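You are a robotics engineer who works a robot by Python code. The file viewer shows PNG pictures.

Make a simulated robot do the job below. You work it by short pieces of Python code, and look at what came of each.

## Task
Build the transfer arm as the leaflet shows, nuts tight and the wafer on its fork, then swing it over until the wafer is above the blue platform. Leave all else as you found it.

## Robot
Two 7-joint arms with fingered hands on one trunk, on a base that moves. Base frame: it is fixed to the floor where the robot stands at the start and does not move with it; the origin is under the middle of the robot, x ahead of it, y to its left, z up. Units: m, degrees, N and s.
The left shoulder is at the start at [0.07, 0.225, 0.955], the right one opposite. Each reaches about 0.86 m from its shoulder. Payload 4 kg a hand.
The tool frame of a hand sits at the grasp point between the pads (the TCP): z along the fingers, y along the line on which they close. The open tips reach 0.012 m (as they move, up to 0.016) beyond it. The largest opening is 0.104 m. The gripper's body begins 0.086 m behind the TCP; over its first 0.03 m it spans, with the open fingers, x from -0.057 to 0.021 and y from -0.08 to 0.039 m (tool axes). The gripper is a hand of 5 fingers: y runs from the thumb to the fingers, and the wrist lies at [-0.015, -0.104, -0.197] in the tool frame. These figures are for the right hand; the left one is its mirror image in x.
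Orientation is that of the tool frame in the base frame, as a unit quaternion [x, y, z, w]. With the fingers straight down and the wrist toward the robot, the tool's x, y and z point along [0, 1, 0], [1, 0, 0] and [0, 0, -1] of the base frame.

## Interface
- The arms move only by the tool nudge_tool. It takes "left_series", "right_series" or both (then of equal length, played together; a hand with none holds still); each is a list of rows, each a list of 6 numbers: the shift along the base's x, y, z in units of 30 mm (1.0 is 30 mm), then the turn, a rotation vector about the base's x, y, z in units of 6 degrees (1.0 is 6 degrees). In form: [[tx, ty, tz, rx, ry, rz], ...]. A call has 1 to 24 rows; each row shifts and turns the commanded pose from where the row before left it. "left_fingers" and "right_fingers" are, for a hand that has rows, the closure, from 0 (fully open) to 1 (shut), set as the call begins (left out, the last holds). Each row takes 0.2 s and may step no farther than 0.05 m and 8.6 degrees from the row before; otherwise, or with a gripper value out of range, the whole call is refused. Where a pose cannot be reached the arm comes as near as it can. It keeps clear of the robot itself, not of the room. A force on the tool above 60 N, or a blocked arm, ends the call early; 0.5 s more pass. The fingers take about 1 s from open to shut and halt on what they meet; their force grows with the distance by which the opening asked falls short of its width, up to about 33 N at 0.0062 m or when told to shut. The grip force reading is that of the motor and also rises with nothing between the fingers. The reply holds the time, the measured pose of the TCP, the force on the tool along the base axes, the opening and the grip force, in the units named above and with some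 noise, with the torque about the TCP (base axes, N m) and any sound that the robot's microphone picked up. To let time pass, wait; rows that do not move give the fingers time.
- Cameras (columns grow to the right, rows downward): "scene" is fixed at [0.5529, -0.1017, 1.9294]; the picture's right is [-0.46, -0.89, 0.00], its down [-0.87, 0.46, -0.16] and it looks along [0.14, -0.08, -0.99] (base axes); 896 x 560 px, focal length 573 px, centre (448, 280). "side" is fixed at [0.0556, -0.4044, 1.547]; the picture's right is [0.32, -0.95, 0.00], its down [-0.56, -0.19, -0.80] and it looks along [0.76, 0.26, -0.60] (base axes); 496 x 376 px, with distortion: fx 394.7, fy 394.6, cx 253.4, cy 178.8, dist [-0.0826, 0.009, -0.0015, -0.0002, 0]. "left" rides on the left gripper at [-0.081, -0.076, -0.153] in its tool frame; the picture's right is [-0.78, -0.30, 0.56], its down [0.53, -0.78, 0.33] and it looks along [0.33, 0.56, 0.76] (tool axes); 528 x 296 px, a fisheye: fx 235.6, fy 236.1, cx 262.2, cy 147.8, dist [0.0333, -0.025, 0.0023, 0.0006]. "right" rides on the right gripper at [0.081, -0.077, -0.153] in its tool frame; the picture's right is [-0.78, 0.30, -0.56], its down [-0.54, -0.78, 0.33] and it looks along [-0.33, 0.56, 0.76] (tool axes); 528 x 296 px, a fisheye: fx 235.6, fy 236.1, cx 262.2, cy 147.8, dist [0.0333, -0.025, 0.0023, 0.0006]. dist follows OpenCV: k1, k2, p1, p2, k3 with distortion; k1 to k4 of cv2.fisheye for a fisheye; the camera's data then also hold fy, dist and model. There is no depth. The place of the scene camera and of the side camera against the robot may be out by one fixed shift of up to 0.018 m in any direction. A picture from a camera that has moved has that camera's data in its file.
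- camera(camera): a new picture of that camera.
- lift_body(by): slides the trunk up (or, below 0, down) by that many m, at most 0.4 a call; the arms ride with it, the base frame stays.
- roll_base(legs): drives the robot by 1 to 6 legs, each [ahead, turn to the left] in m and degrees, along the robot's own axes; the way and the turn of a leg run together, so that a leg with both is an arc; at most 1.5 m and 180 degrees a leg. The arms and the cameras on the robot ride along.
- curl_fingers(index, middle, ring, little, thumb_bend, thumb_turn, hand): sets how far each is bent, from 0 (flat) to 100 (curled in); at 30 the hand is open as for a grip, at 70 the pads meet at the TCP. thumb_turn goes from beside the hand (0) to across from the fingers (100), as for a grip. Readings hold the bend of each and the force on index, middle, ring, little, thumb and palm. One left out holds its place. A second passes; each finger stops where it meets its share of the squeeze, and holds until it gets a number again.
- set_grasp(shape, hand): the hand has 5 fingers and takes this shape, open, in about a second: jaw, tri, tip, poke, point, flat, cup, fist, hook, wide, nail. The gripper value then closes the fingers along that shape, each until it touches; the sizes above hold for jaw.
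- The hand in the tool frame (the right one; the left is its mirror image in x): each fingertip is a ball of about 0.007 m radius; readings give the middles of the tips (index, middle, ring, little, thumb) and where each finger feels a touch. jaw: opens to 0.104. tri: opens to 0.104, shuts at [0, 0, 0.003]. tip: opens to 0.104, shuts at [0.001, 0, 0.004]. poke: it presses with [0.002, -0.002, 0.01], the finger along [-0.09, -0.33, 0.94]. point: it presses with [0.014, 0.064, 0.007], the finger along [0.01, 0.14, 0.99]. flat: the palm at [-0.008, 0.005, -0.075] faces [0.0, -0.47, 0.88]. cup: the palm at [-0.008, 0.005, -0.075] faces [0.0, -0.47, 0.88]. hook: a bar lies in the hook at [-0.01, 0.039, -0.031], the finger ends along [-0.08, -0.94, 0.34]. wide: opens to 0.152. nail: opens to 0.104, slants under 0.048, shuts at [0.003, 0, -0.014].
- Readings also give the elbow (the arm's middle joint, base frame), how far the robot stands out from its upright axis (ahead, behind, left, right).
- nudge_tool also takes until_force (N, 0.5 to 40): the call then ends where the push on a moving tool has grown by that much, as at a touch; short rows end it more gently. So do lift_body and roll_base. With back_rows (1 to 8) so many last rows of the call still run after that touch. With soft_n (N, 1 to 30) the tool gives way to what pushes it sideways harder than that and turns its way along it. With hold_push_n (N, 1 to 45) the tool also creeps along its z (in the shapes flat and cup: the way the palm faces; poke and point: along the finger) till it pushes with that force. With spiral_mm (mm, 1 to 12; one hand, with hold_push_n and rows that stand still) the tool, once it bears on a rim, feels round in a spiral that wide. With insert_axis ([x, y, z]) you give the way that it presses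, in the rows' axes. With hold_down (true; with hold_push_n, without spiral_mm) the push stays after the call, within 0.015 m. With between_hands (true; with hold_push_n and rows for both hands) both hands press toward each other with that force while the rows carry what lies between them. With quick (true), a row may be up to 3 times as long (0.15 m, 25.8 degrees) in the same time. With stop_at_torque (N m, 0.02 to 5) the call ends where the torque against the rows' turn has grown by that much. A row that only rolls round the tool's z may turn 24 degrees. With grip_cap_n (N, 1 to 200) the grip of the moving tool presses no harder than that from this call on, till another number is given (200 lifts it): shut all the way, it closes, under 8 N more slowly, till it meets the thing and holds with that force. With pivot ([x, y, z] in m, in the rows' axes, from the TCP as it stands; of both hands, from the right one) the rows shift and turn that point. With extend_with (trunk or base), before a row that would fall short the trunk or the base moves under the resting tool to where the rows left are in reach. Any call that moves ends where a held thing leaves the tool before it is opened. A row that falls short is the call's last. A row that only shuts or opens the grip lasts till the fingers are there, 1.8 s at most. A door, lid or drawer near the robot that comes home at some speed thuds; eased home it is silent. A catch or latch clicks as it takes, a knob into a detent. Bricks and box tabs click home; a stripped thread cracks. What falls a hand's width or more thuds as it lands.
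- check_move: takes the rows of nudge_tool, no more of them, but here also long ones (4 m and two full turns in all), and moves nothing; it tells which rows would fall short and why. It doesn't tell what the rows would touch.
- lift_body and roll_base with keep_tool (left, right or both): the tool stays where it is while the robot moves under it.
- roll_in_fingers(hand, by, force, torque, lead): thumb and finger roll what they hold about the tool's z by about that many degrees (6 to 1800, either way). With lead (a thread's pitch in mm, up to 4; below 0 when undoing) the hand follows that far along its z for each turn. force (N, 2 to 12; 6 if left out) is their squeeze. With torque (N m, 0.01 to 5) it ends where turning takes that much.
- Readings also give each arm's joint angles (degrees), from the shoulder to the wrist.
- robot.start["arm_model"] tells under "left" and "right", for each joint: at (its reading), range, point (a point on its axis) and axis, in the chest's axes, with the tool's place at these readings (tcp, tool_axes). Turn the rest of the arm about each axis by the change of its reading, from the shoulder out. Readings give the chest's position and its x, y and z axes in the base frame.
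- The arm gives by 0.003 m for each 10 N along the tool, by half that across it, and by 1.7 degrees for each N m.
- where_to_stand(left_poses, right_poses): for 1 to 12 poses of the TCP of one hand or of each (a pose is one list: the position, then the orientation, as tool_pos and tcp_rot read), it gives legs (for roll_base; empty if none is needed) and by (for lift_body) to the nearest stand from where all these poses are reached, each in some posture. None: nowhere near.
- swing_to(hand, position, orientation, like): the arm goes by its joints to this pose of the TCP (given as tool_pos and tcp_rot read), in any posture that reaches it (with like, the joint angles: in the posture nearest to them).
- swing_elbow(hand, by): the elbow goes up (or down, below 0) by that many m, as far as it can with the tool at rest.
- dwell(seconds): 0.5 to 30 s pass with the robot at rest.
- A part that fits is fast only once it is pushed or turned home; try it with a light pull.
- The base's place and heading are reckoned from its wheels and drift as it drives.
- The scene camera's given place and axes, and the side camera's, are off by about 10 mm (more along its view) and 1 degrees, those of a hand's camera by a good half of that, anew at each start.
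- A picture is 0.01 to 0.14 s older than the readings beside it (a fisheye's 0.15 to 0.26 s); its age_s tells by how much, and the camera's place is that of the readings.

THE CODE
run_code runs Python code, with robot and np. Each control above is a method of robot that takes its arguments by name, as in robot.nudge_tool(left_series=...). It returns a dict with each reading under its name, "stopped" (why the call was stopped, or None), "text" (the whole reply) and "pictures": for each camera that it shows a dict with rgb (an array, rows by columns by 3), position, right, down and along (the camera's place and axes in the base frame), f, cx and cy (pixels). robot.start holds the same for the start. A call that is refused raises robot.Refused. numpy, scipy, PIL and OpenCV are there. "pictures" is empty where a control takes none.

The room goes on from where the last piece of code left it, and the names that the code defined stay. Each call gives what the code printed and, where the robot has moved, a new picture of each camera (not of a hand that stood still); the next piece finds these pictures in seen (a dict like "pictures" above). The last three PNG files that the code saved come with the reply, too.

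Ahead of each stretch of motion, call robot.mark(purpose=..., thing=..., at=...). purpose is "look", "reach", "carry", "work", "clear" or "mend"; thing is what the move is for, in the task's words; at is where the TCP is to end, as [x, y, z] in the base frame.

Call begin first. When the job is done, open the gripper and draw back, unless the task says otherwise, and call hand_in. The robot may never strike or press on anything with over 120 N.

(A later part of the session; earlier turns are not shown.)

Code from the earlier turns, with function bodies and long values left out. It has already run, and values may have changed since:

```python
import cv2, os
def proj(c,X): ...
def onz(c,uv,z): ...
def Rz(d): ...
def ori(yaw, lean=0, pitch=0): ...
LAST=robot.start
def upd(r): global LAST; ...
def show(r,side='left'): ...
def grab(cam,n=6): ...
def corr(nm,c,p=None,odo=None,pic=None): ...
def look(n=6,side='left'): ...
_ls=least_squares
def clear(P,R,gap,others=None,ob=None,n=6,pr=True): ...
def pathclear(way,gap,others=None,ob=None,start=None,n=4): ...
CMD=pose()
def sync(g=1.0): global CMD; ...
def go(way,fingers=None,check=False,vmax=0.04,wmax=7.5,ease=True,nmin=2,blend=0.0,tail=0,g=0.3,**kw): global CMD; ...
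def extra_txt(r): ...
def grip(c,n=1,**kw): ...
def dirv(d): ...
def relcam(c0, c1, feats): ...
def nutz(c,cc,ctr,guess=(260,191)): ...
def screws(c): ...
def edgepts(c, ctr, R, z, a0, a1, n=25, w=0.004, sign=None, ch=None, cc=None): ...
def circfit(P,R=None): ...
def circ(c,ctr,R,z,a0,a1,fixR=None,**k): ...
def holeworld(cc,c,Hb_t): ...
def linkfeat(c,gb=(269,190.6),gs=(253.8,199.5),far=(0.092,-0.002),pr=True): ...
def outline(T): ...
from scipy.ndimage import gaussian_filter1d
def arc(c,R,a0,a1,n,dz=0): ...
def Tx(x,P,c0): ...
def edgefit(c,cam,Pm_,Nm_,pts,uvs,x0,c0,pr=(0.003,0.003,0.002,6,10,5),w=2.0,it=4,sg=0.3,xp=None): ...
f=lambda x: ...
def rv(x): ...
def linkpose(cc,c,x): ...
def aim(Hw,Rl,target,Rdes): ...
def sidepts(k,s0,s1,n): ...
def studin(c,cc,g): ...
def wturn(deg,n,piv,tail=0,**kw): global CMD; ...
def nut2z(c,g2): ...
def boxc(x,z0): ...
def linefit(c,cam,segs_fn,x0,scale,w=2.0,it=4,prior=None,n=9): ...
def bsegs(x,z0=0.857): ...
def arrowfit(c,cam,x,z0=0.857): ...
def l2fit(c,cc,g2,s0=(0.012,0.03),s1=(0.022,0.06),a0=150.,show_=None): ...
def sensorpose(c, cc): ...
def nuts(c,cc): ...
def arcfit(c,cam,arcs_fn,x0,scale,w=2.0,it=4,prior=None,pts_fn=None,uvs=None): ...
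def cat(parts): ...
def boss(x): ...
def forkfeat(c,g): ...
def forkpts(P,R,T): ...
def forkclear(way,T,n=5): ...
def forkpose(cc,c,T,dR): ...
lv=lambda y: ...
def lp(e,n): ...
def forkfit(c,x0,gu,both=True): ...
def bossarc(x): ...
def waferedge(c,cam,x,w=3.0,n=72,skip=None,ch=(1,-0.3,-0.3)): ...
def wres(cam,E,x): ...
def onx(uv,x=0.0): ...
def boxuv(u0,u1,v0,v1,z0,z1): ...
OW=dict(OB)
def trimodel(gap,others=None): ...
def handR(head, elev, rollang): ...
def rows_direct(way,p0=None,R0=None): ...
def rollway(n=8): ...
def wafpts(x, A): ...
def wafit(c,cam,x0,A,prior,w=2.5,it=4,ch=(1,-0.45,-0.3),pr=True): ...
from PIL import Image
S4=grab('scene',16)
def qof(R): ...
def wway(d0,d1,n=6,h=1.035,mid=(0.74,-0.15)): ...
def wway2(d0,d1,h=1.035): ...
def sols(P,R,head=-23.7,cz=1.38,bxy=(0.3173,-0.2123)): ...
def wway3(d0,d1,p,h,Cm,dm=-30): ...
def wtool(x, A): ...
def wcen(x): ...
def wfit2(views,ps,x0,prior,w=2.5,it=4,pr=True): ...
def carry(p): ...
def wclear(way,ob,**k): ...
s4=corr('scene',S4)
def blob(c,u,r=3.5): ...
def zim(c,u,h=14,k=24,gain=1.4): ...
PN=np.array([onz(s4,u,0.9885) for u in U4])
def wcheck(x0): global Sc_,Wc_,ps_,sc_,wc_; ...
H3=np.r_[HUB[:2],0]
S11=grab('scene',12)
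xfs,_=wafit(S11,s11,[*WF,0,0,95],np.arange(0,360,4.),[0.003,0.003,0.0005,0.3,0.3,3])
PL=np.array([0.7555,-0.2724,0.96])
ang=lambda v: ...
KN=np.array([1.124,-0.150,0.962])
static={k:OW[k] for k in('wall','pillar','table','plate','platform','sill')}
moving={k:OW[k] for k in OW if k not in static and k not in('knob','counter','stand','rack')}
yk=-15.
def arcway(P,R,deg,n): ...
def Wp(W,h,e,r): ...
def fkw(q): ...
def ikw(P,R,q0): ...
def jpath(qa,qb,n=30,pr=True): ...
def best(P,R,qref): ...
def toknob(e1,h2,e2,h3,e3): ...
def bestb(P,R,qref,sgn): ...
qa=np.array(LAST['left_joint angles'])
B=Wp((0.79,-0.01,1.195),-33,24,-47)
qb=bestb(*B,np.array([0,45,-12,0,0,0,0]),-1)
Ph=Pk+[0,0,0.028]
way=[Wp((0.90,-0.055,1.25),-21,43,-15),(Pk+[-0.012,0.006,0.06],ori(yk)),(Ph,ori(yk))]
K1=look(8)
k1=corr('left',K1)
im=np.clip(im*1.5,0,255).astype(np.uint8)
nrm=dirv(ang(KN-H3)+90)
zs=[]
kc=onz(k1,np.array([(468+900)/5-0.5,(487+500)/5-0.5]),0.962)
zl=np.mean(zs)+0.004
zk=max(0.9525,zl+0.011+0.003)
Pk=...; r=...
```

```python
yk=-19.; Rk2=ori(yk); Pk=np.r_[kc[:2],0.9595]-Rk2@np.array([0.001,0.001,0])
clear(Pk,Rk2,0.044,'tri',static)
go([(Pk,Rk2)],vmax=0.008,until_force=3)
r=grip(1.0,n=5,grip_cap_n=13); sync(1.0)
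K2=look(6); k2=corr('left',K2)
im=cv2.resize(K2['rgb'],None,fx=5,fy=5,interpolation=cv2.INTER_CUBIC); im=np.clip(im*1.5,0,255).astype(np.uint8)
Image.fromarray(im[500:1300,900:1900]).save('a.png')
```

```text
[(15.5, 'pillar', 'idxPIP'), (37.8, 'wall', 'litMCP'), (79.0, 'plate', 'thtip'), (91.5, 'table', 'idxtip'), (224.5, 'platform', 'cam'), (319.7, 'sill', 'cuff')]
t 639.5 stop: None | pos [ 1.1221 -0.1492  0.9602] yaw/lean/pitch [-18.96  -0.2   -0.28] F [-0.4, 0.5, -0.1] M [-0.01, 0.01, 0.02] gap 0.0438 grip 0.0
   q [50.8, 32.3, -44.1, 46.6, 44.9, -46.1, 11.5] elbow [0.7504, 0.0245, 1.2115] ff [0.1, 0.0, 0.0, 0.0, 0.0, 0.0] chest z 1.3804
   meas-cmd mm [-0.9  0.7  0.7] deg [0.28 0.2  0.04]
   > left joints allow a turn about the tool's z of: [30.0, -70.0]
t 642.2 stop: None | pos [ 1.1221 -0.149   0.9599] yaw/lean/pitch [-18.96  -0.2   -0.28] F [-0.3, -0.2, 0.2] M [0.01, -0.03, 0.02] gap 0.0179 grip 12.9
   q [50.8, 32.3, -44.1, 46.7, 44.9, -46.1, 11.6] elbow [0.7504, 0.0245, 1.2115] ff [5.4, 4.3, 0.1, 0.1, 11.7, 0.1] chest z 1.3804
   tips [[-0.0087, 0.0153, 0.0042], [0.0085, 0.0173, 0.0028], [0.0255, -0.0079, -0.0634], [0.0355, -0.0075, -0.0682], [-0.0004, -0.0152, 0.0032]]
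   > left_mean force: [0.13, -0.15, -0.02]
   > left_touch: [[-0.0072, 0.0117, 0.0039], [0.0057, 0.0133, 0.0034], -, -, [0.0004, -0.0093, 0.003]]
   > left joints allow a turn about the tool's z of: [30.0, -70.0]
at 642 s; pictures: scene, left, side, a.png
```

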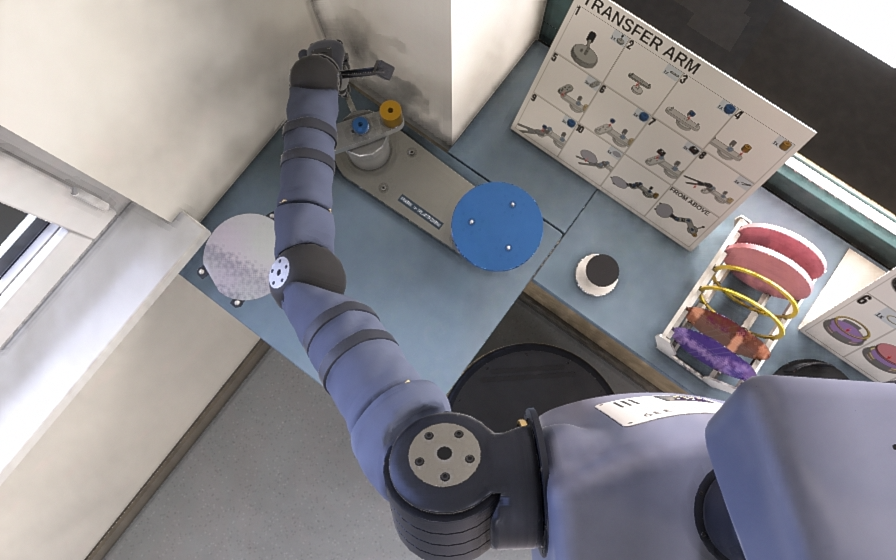

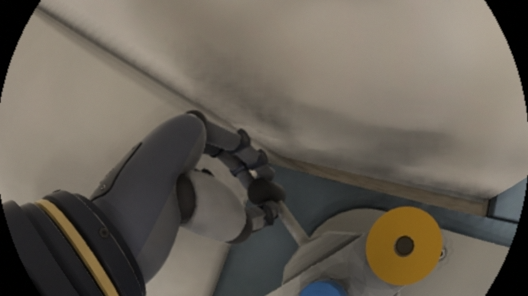

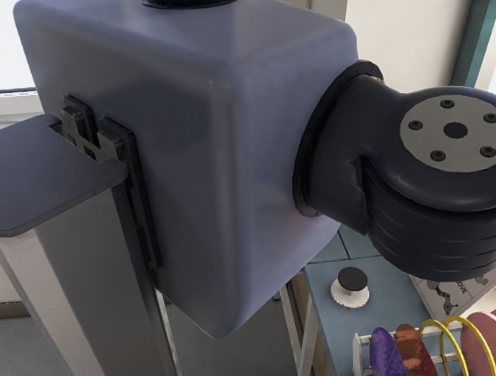

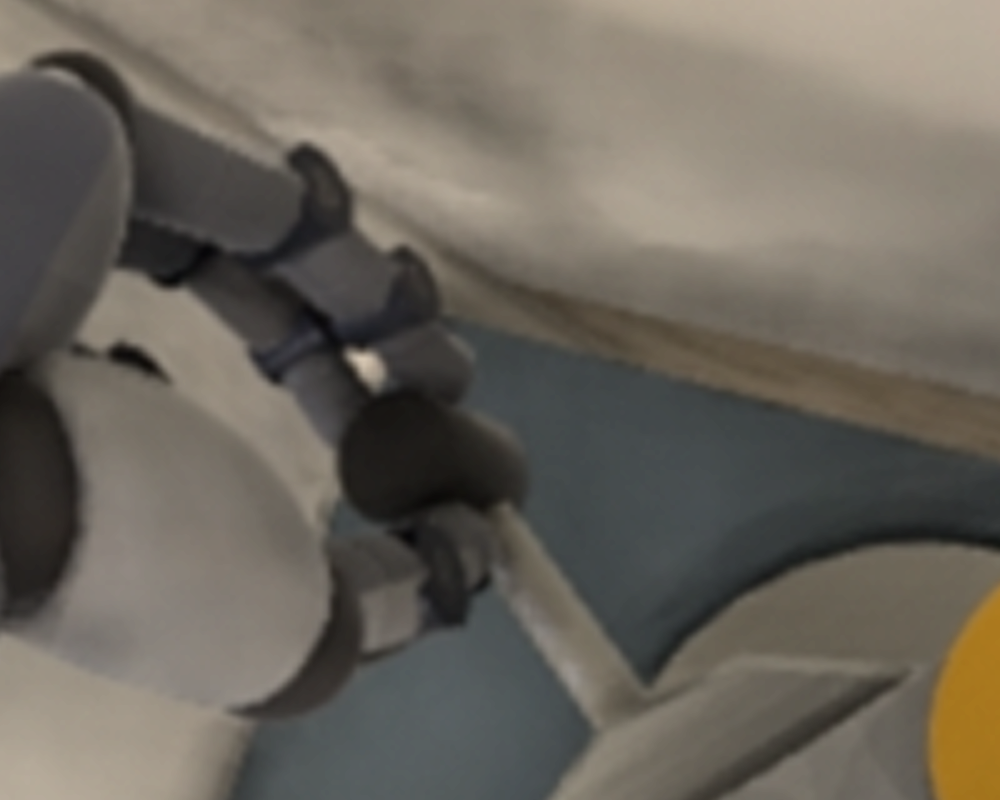

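```python
p,R=CMD
w=np.r_[0.3,0.5,0.75,np.ones(16),0.8,0.55,0.3]; th=np.cumsum(w)/w.sum()*90.3
way=[(H3+Rz(t)@(p-H3),Rz(t)@R) for t in th]
rows=rows_direct(way)+[[0.]*6]*2
r=robot.check_move(left_series=rows); print(r['text'][:120])
if 'every row' in r['text']:
    robot.mark(purpose='work',thing='transfer arm (swing it over by its crank knob)',at=[float(x) for x in way[-1][0]])
    r=upd(robot.nudge_tool(left_series=rows,until_force=9)); sync(1.0); show(r); extra_txt(r); print(r['left_fingertips'])
    print([l for l in r['text'].split('\n') if 'sound' in l.lower() or 'click' in l.lower() or 'heard' in l.lower()])
    S12=grab('scene',12); s12=corr('scene',S12)
    Image.fromarray(cv2.resize(S12['rgb'][120:330,380:620],None,fx=5,fy=5,interpolation=cv2.INTER_CUBIC)).save('a.png')
```

```text
every row is in reach
left fingertips at the last pose, as now bent (base frame): [[1.045, -0.034, 0.957], [1.029, -0.02
t 649.6 stop: None | pos [ 1.0315 -0.0455  0.9601] yaw/lean/pitch [ 7.089e+01 -4.000e-02  2.300e-01] F [-1.8, 1.1, 0.2] M [0.0, 0.03, 0.06] gap 0.0172 grip 12.9
   q [42.1, 30.8, -36.2, 62.0, 8.7, -99.2, 104.1] elbow [0.7223, 0.0306, 1.1774] ff [8.1, 7.8, 0.0, 0.1, 11.2, 0.0] chest z 1.3815
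   > left_mean force: [-0.86, 0.25, -0.1]
   > left_touch: [[-0.007, 0.0134, 0.0037], [0.006, 0.0127, 0.0033], -, -, [0.0003, -0.0094, 0.004]]
   > left joints allow a turn about the tool's z of: [170.0, -40.0]
   > heard: click
[[-0.0083, 0.0153, 0.0034], [0.0085, 0.0173, 0.0028], [0.0254, -0.0038, -0.0657], [0.0373, -0.0055, -0.0698], [-0.0004, -0.0146, 0.0026]]
['heard: click']
at 650 s; pictures: scene, left, side, a.png
```

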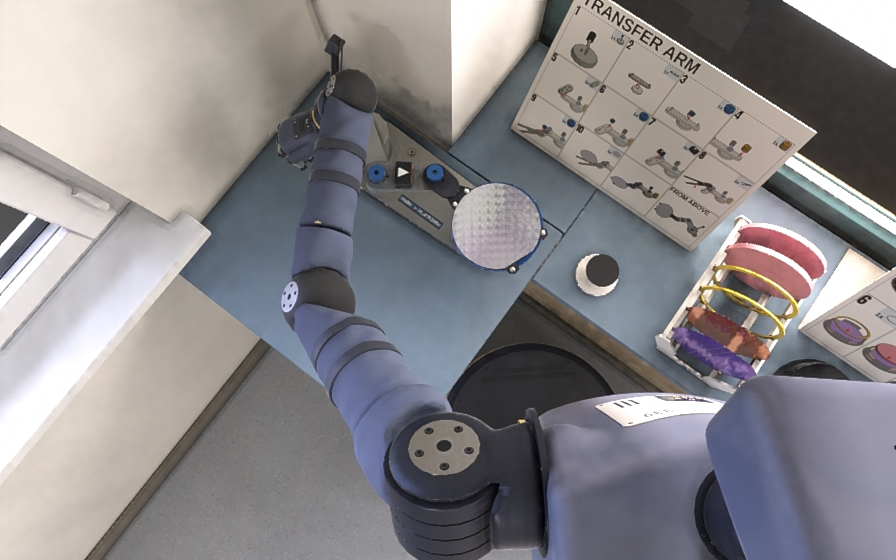

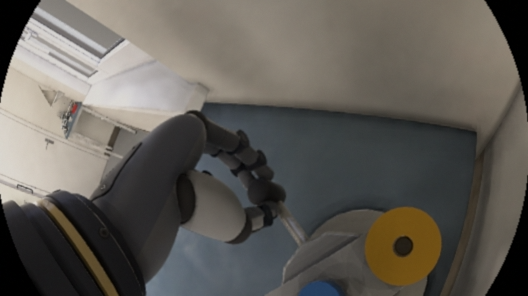

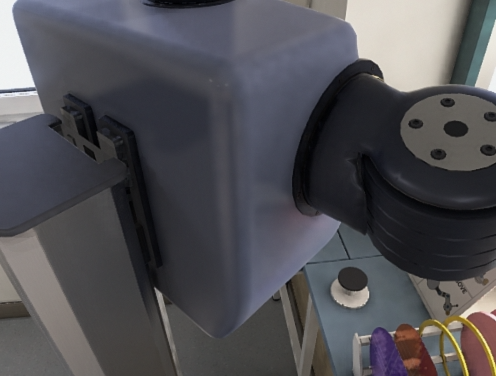

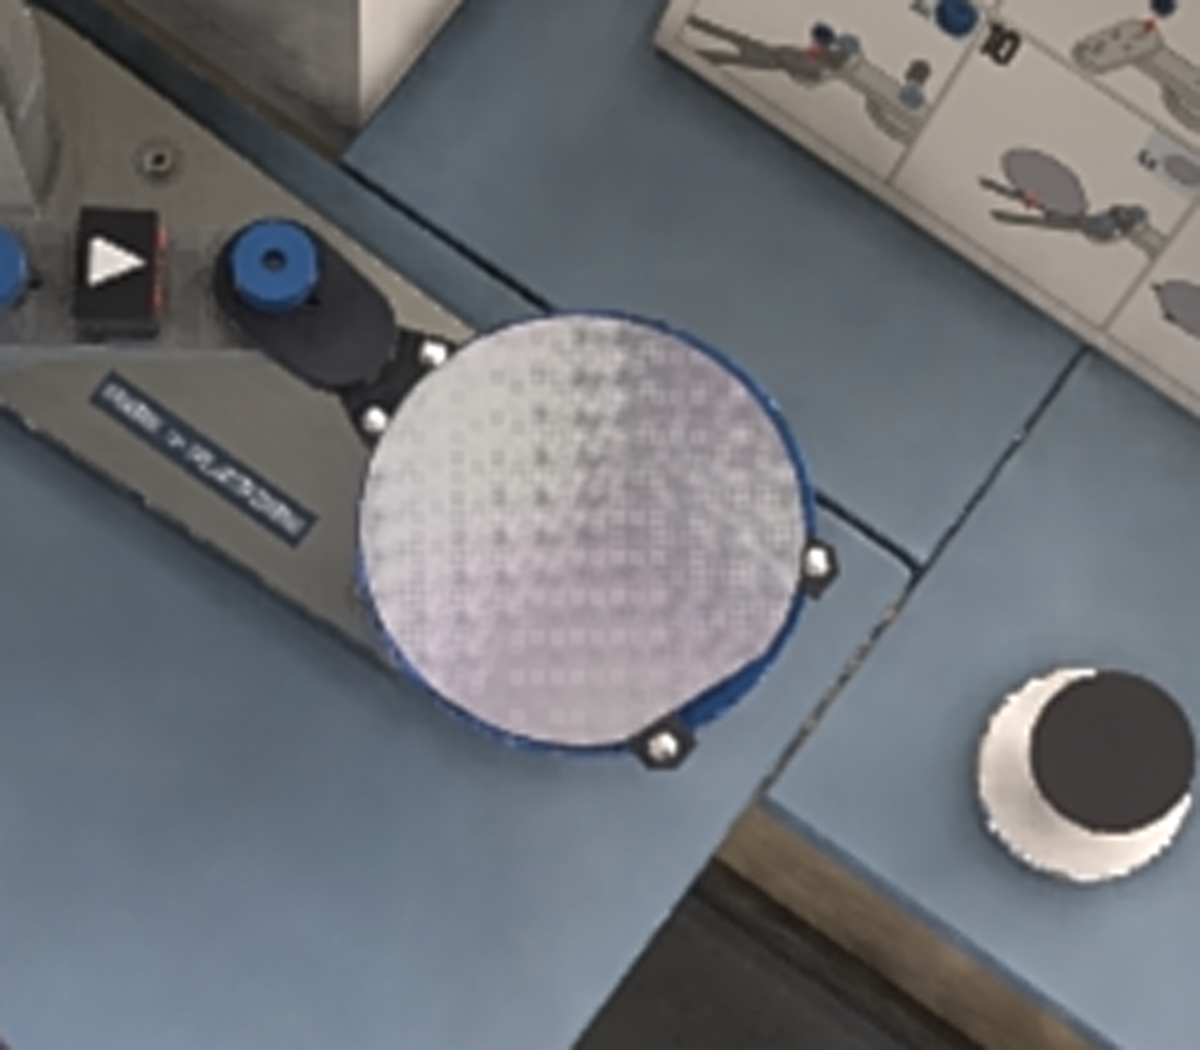

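```python
xe,_=wafit(S12,s12,[0.7535,-0.270,0.9864,0,0,185],np.arange(0,360,4.),[0.004,0.004,0.0005,0.3,0.3,3],w=2.0)
print('offset to platform centre mm',np.round((xe[:2]-PL[:2])*1000,1))
p,R=CMD
way=[(p+[0,0,0.06],R),(np.array([0.93,0.03,1.12]),ori(35)),(np.array([0.80,0.10,1.12]),ori(5))]
rot=lambda f:(lambda q:f(H3+Rz(-90)@(q-H3)))
OW2=dict(static); OW2.update({k:rot(f) for k,f in moving.items()}); OW2['knob']=rot(OW['knob'])
pathclear(way,0.055,'tri',OW2,n=6)
r=go(way,check=True,vmax=0.035,wmax=7,blend=0.8)
if np.linalg.norm(xe[:2]-PL[:2])<0.008 and 'every row' in r['text']:
    robot.mark(purpose='clear',thing='transfer arm',at=[float(x) for x in way[-1][0]])
    r=grip(0.55,n=3)
    if max(r['left_finger forces'])<0.7:
        go(way,fingers=0.3,vmax=0.035,wmax=7,blend=0.8)
```

```text
wafer [ 0.7501 -0.2667  0.9889] [-1.6000e-01 -1.6000e-01  1.8434e+02] sd [0.2 0.2 1. ] [0.3 0.3 0.5] rms 1.35
offset to platform centre mm [-5.4  5.7]
[(14.6, 'lever', 'thtip', [1.032, -0.046, 0.97]), (15.8, 'knob', 'midtip', [1.032, -0.046, 0.97]), (15.9, 'hub', 'thtip', [1.032, -0.046, 0.97]), (32.6, 'L1', 'thtip', [1.032, -0.046, 0.97]), (39.2, 'nut1', 'thIP', [1.032, -0.046, 0.97]), (54.3, 'pillar', 'cam', [1.032, -0.046, 0.97])]
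13 rows: every row is in reach
left fingertips at the last pose, as now bent (base frame): [[0.817, 0.093, 1.117], [0.816, 0.11, 1.118], [0.794, 0.125, 1.187], [0.791, 0.136, 1.191], [0.786, 0.098, 1.118]]
t 651.8 stop: None | pos [ 1.0321 -0.0467  0.9609] yaw/lean/pitch [ 7.077e+01 -4.000e-02  2.300e-01] F [0.4, 0.4, -0.3] M [-0.04, 0.01, 0.02] gap 0.0462 grip 0.0
   q [42.2, 30.8, -36.2, 62.0, 8.7, -99.2, 103.9] elbow [0.723, 0.0278, 1.1785] ff [0.0, 0.0, 0.0, 0.0, 0.0, 0.0] chest z 1.3815
   tips [[-0.0078, 0.0296, 0.004], [0.0094, 0.0298, 0.0037], [0.0247, -0.0077, -0.0551], [0.0362, -0.0081, -0.0621], [-0.0013, -0.0305, 0.0028]]
   > left_mean force: [-0.53, 0.08, -0.71]
   > left joints allow a turn about the tool's z of: [170.0, -40.0]
t 655.0 stop: None | pos [0.7997 0.1002 1.1199] yaw/lean/pitch [ 5.51 -0.   -0.  ] F [-0.5, -0.1, -0.3] M [-0.01, 0.0, 0.0] gap 0.0722 grip 0.0
   q [18.0, 125.5, -60.4, 137.5, 25.9, -32.5, 105.4] elbow [0.5415, 0.24, 1.553] ff [0.1, 0.0, 0.0, 0.0, 0.1, 0.1] chest z 1.381
   meas-cmd mm [-0.3  0.2 -0.1] deg [0.   0.   0.51]
   > left joints allow a turn about the tool's z of: [360.0, -80.0]
at 655 s; pictures: scene, left, side
```

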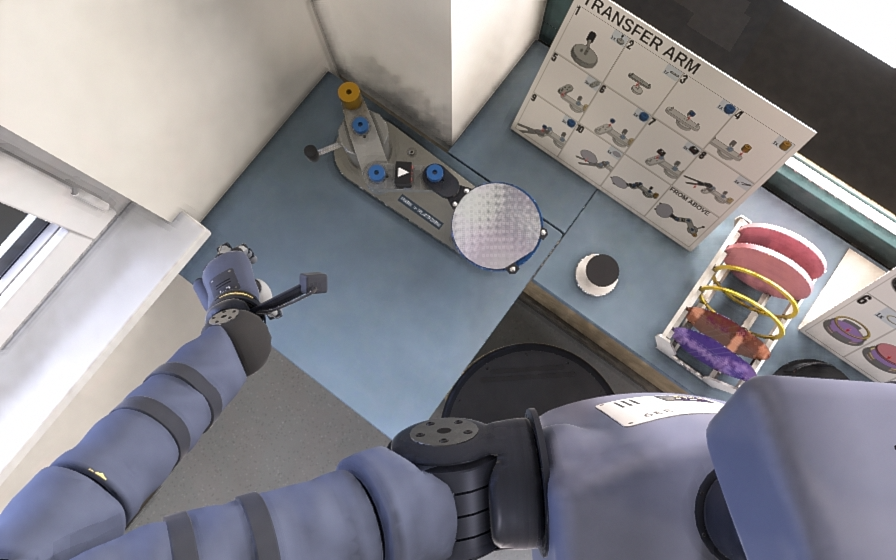

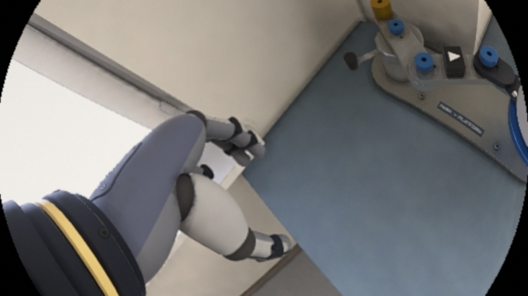

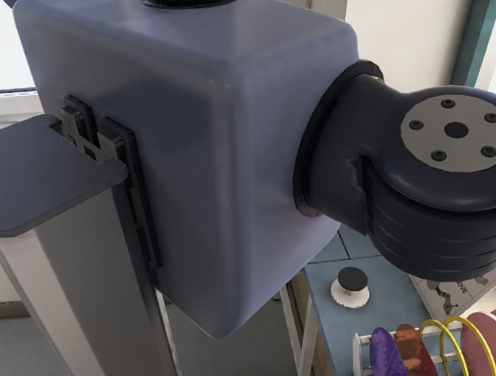

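```python
S13=grab('scene',16); s13=corr('scene',S13); R13=grab('right',12); r13=corr('right',R13); L13=look(8)
xe2,_=wafit(S13,s13,[0.7505,-0.267,0.9864,0,0,185],np.arange(0,360,4.),[0.004,0.004,0.0001,0.1,0.1,3],w=2.0)
# platform outline from the earlier, uncovered pictures
def circfit(c,cam,x0,z,w=2.5):
    x=np.array(x0,float); A=np.arange(0,360,5.)
    for k in range(3):
        pts=lambda x,A:np.array([np.r_[x[:2],z]+x[2]*dirv(a) for a in A])
        u=proj(cam,pts(x,A)); t=proj(cam,pts(x,A+0.3))-u; t/=np.linalg.norm(t,axis=1)[:,None]; nn=np.c_[t[:,1],-t[:,0]]
        ss=np.arange(-w-2,w+2.01,0.1); Q=(u[:,None,:]+ss[None,:,None]*nn[:,None,:]).astype(np.float32)
        v=cv2.remap(c['f32'],Q[...,0],Q[...,1],cv2.INTER_CUBIC); d=np.linalg.norm(gaussian_filter1d(v,5,axis=1,order=1),axis=2); d[:,np.abs(ss)>w]=0
        E=u+ss[d.argmax(1)][:,None]*nn
        x=_ls(lambda x:((proj(cam,pts(x,A))-E)*nn).sum(1)/0.3,x,loss='cauchy',x_scale=1e-3).x
    return x
for z in (0.950,0.955,0.96): print(z,np.round(circfit(S4,s4,[0.7555,-0.2724,0.082],z),4))
print('offset mm',np.round((xe2[:2]-PL[:2])*1000,1),'angle',ang(xe2[:3]-H3)%360)
pp=np.array([H3+Rz(89.9)@(q-H3) for q in PN]); Up=np.array([blob(S13,u,2.6) for u in proj(s13,pp)]); Pp=np.array([onz(s13,u,0.9885) for u in Up])
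print('pin distances from wafer centre',np.round(np.linalg.norm(Pp[:,:2]-xe2[:2],axis=1)*1000,1))
Image.fromarray(cv2.resize(S13['rgb'][60:300,280:580],None,fx=4.5,fy=4.5,interpolation=cv2.INTER_CUBIC)).save('a.png')
Image.fromarray(np.clip(cv2.resize(R13['f32'][30:270,0:160],None,fx=5,fy=5,interpolation=cv2.INTER_CUBIC)*1.3,0,255).astype(np.uint8)).save('b.png')
p0=robot.start['pictures']['scene']; s0=p0['rgb']
Image.fromarray(np.vstack([s0,S13['rgb']])).save('c.png')
```

```text
wafer [ 0.7507 -0.2672  0.9865] [ -0.26  -0.33 184.24] sd [0.1 0.1 0.2] [0.3 0.3 0.5] rms 1.26
0.95 [ 0.7572 -0.2756  0.0813]
0.955 [ 0.7563 -0.2746  0.0808]
0.96 [ 0.7551 -0.2736  0.0805]
offset mm [-4.8  5.2] angle 204.44341879722012
pin distances from wafer centre [80.  80.6 79.5 78.9]
at 655 s; pictures: a.png, b.png, c.png
```

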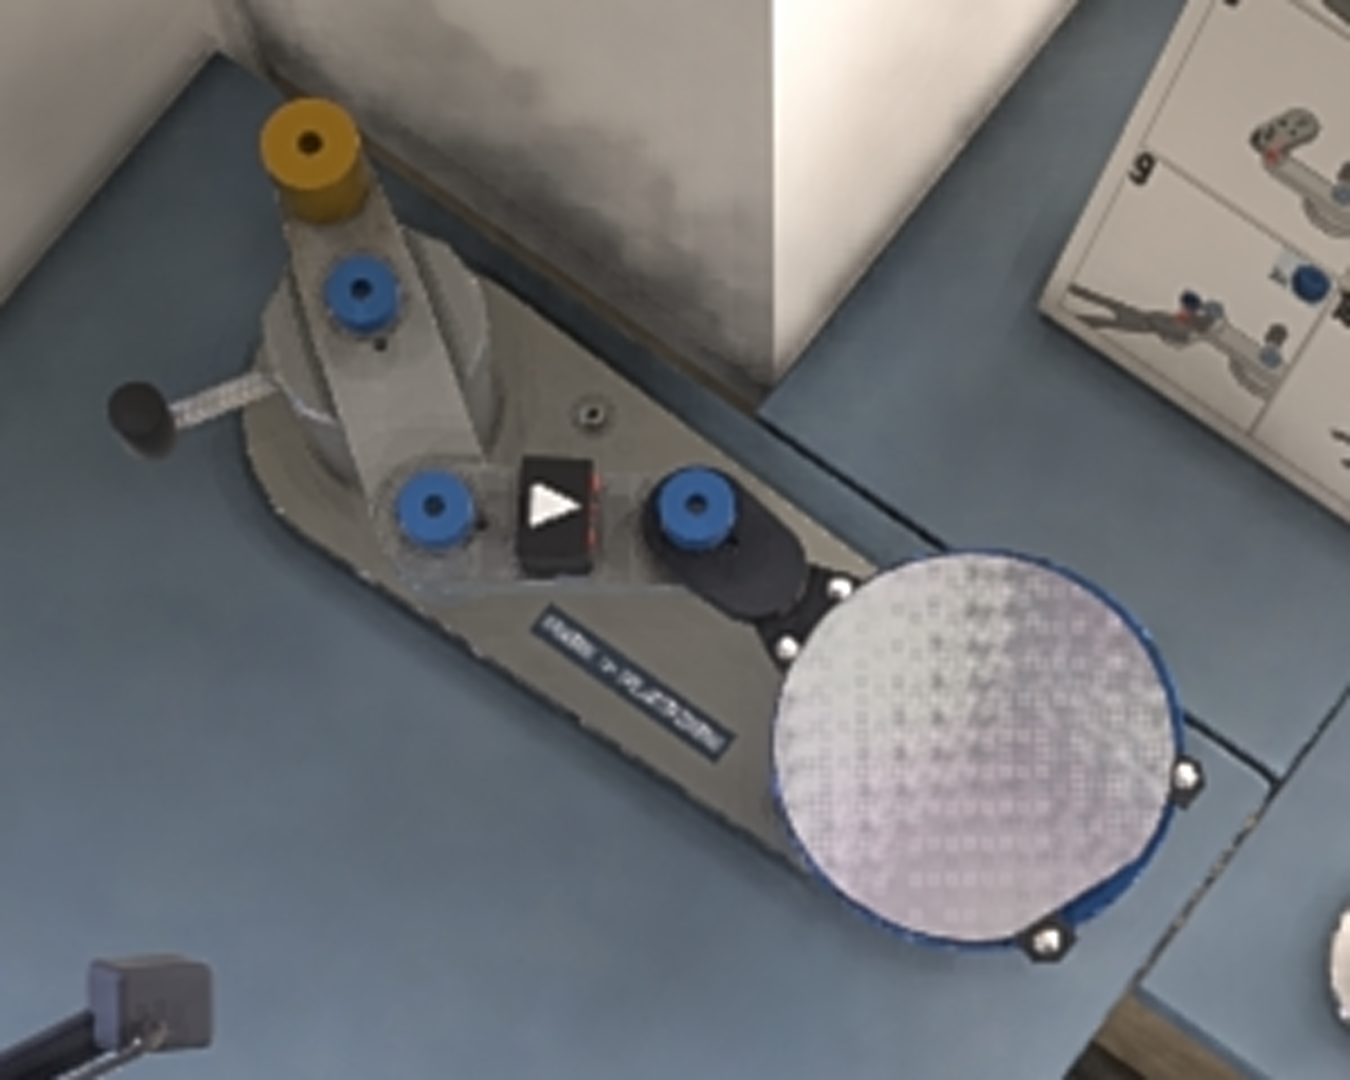

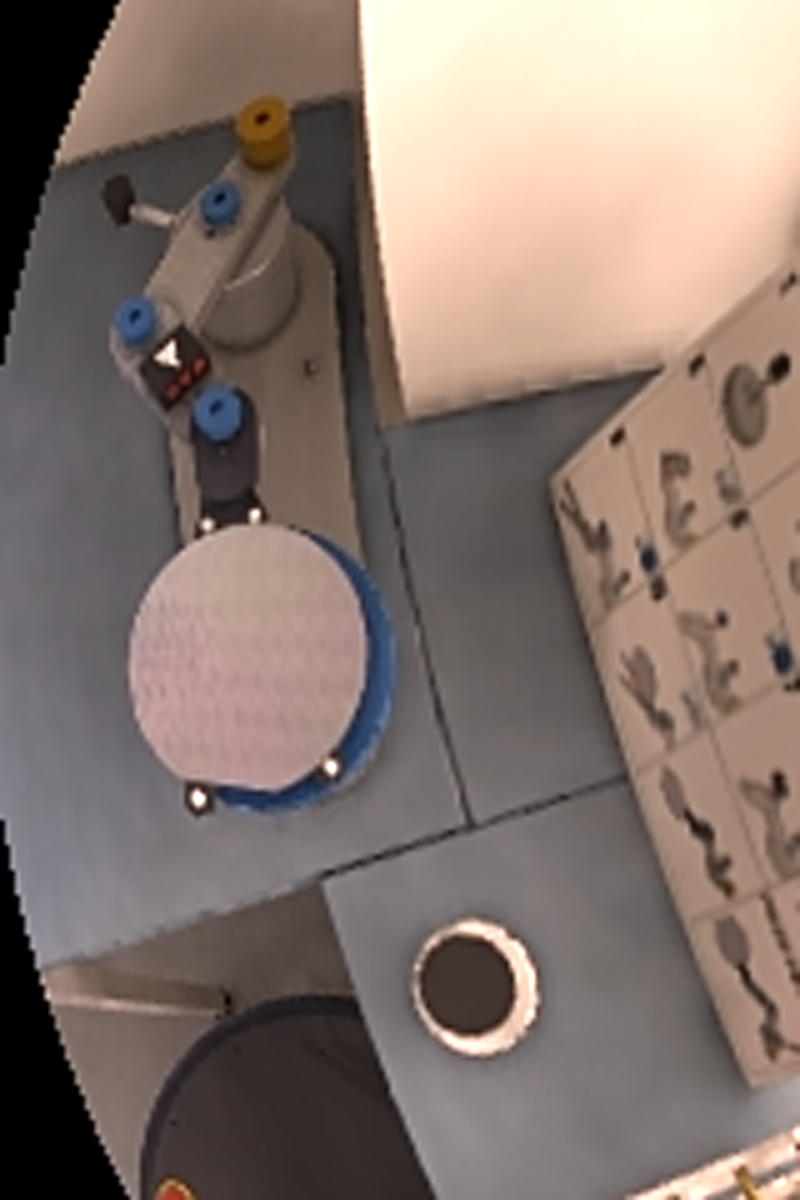

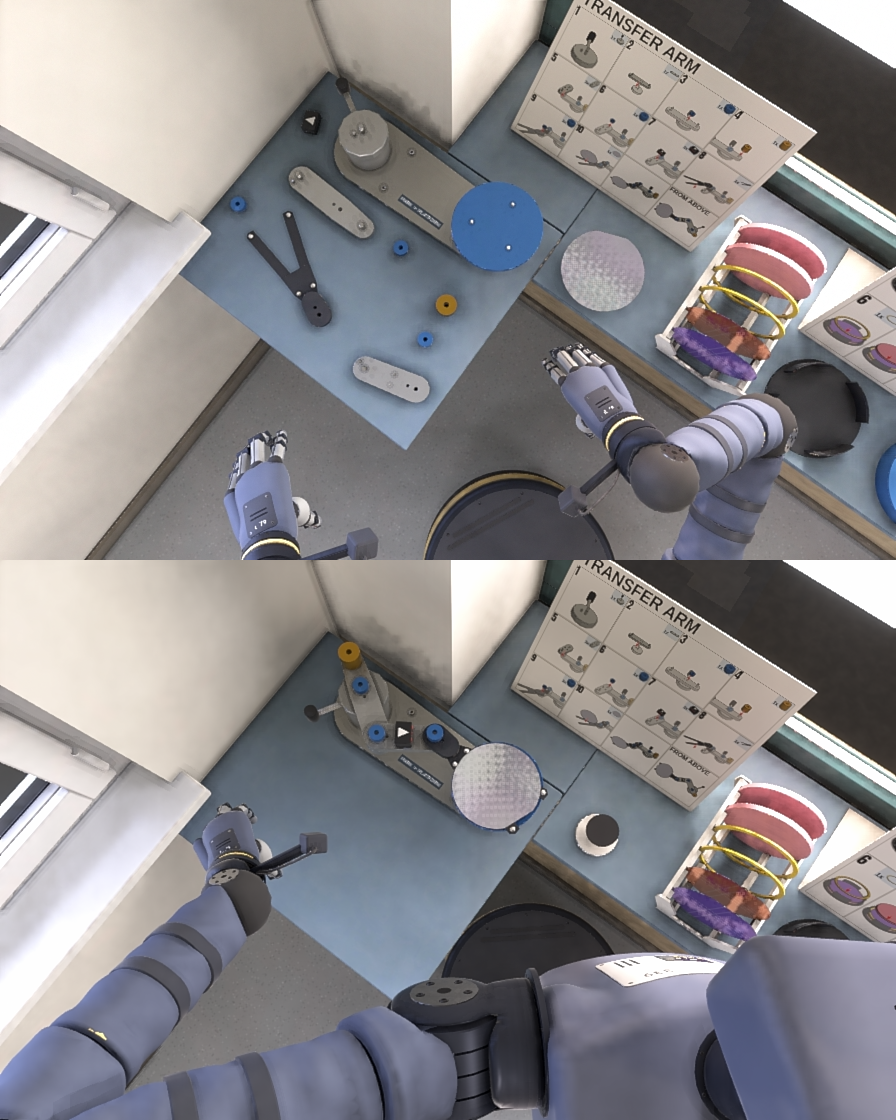

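```python
S0=dict(p0); S0['f32']=p0['rgb'].astype(np.float32)
def polar(c,z,r0,r1,a0,a1,da=0.1):
    A=np.arange(a0,a1,da); rr=np.linspace(r0,r1,25)
    P=np.array([[H3+[0,0,z]+r*dirv(a) for a in A] for r in rr]); u=proj(s13,P.reshape(-1,3)).reshape(len(rr),len(A),2).astype(np.float32)
    return A,cv2.remap(c['f32'],u[...,0],u[...,1],cv2.INTER_CUBIC)
def leverang(c,a):
    A,im=polar(c,0.9447,0.062,0.080,a-12,a+12); v=(im[...,0]-0.8*im[...,2]).mean(0); v=v-np.percentile(v,15); w=np.clip(v-0.4*v.max(),0,None); return (A*w).sum()/w.sum()
def knobfit(c,a):
    A,im=polar(c,0.960,0.096,0.104,a-14,a+14); v=im.mean((0,2)); d=gaussian_filter1d(v,4,order=1); return (A[d.argmin()]+A[d.argmax()])/2
for nm,c,a in [('start',S0,-4.4),('before swing',S11,-4.4),('now',S13,85.5)]:
    print(nm,round(leverang(c,a),2),round(knobfit(c,a),2))
for nm,c,a in [('before',S11,0),('now',S13,89.5)]:
    n2=H3+Rz(a)@(np.array([1.039,-0.0433,0.9985])-H3); n3=H3+Rz(a)@(np.array([0.9522,0.0063,1.0095])-H3); n1=H3+[0,0,0.984]
    X=[np.r_[circfit(c,s13,[*n[:2],0.015],n[2],1.5)[:2],0] for n in (n1,n2,n3)]
    print(nm,np.round(X[0][:2],4),'L1',round(ang(X[1]-X[0])%360,2),'L2',round(ang(X[2]-X[1])%360,2),'len',np.round([np.linalg.norm(X[1]-X[0]),np.linalg.norm(X[2]-X[1])],4), 'wafer from nut3',round(ang((xfs if a==0 else xe2)[:3]-X[2])%360,2),round(np.linalg.norm(((xfs if a==0 else xe2)[:3]-X[2])[:2]),4))
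```

```text
start -4.56 -4.45
before swing -4.55 -4.5
now 87.31 88.8
before [ 1.0232 -0.1419] L1 80.5 L2 150.44 len [0.0992 0.1018] wafer from nut3 112.95 0.1348
now [ 1.0252 -0.143 ] L1 171.44 L2 240.74 len [0.1005 0.1009] wafer from nut3 202.11 0.1358
at 655 s; pictures: none, as the robot has not moved
```

Request:
hand_in()

```text
Handed in.
```

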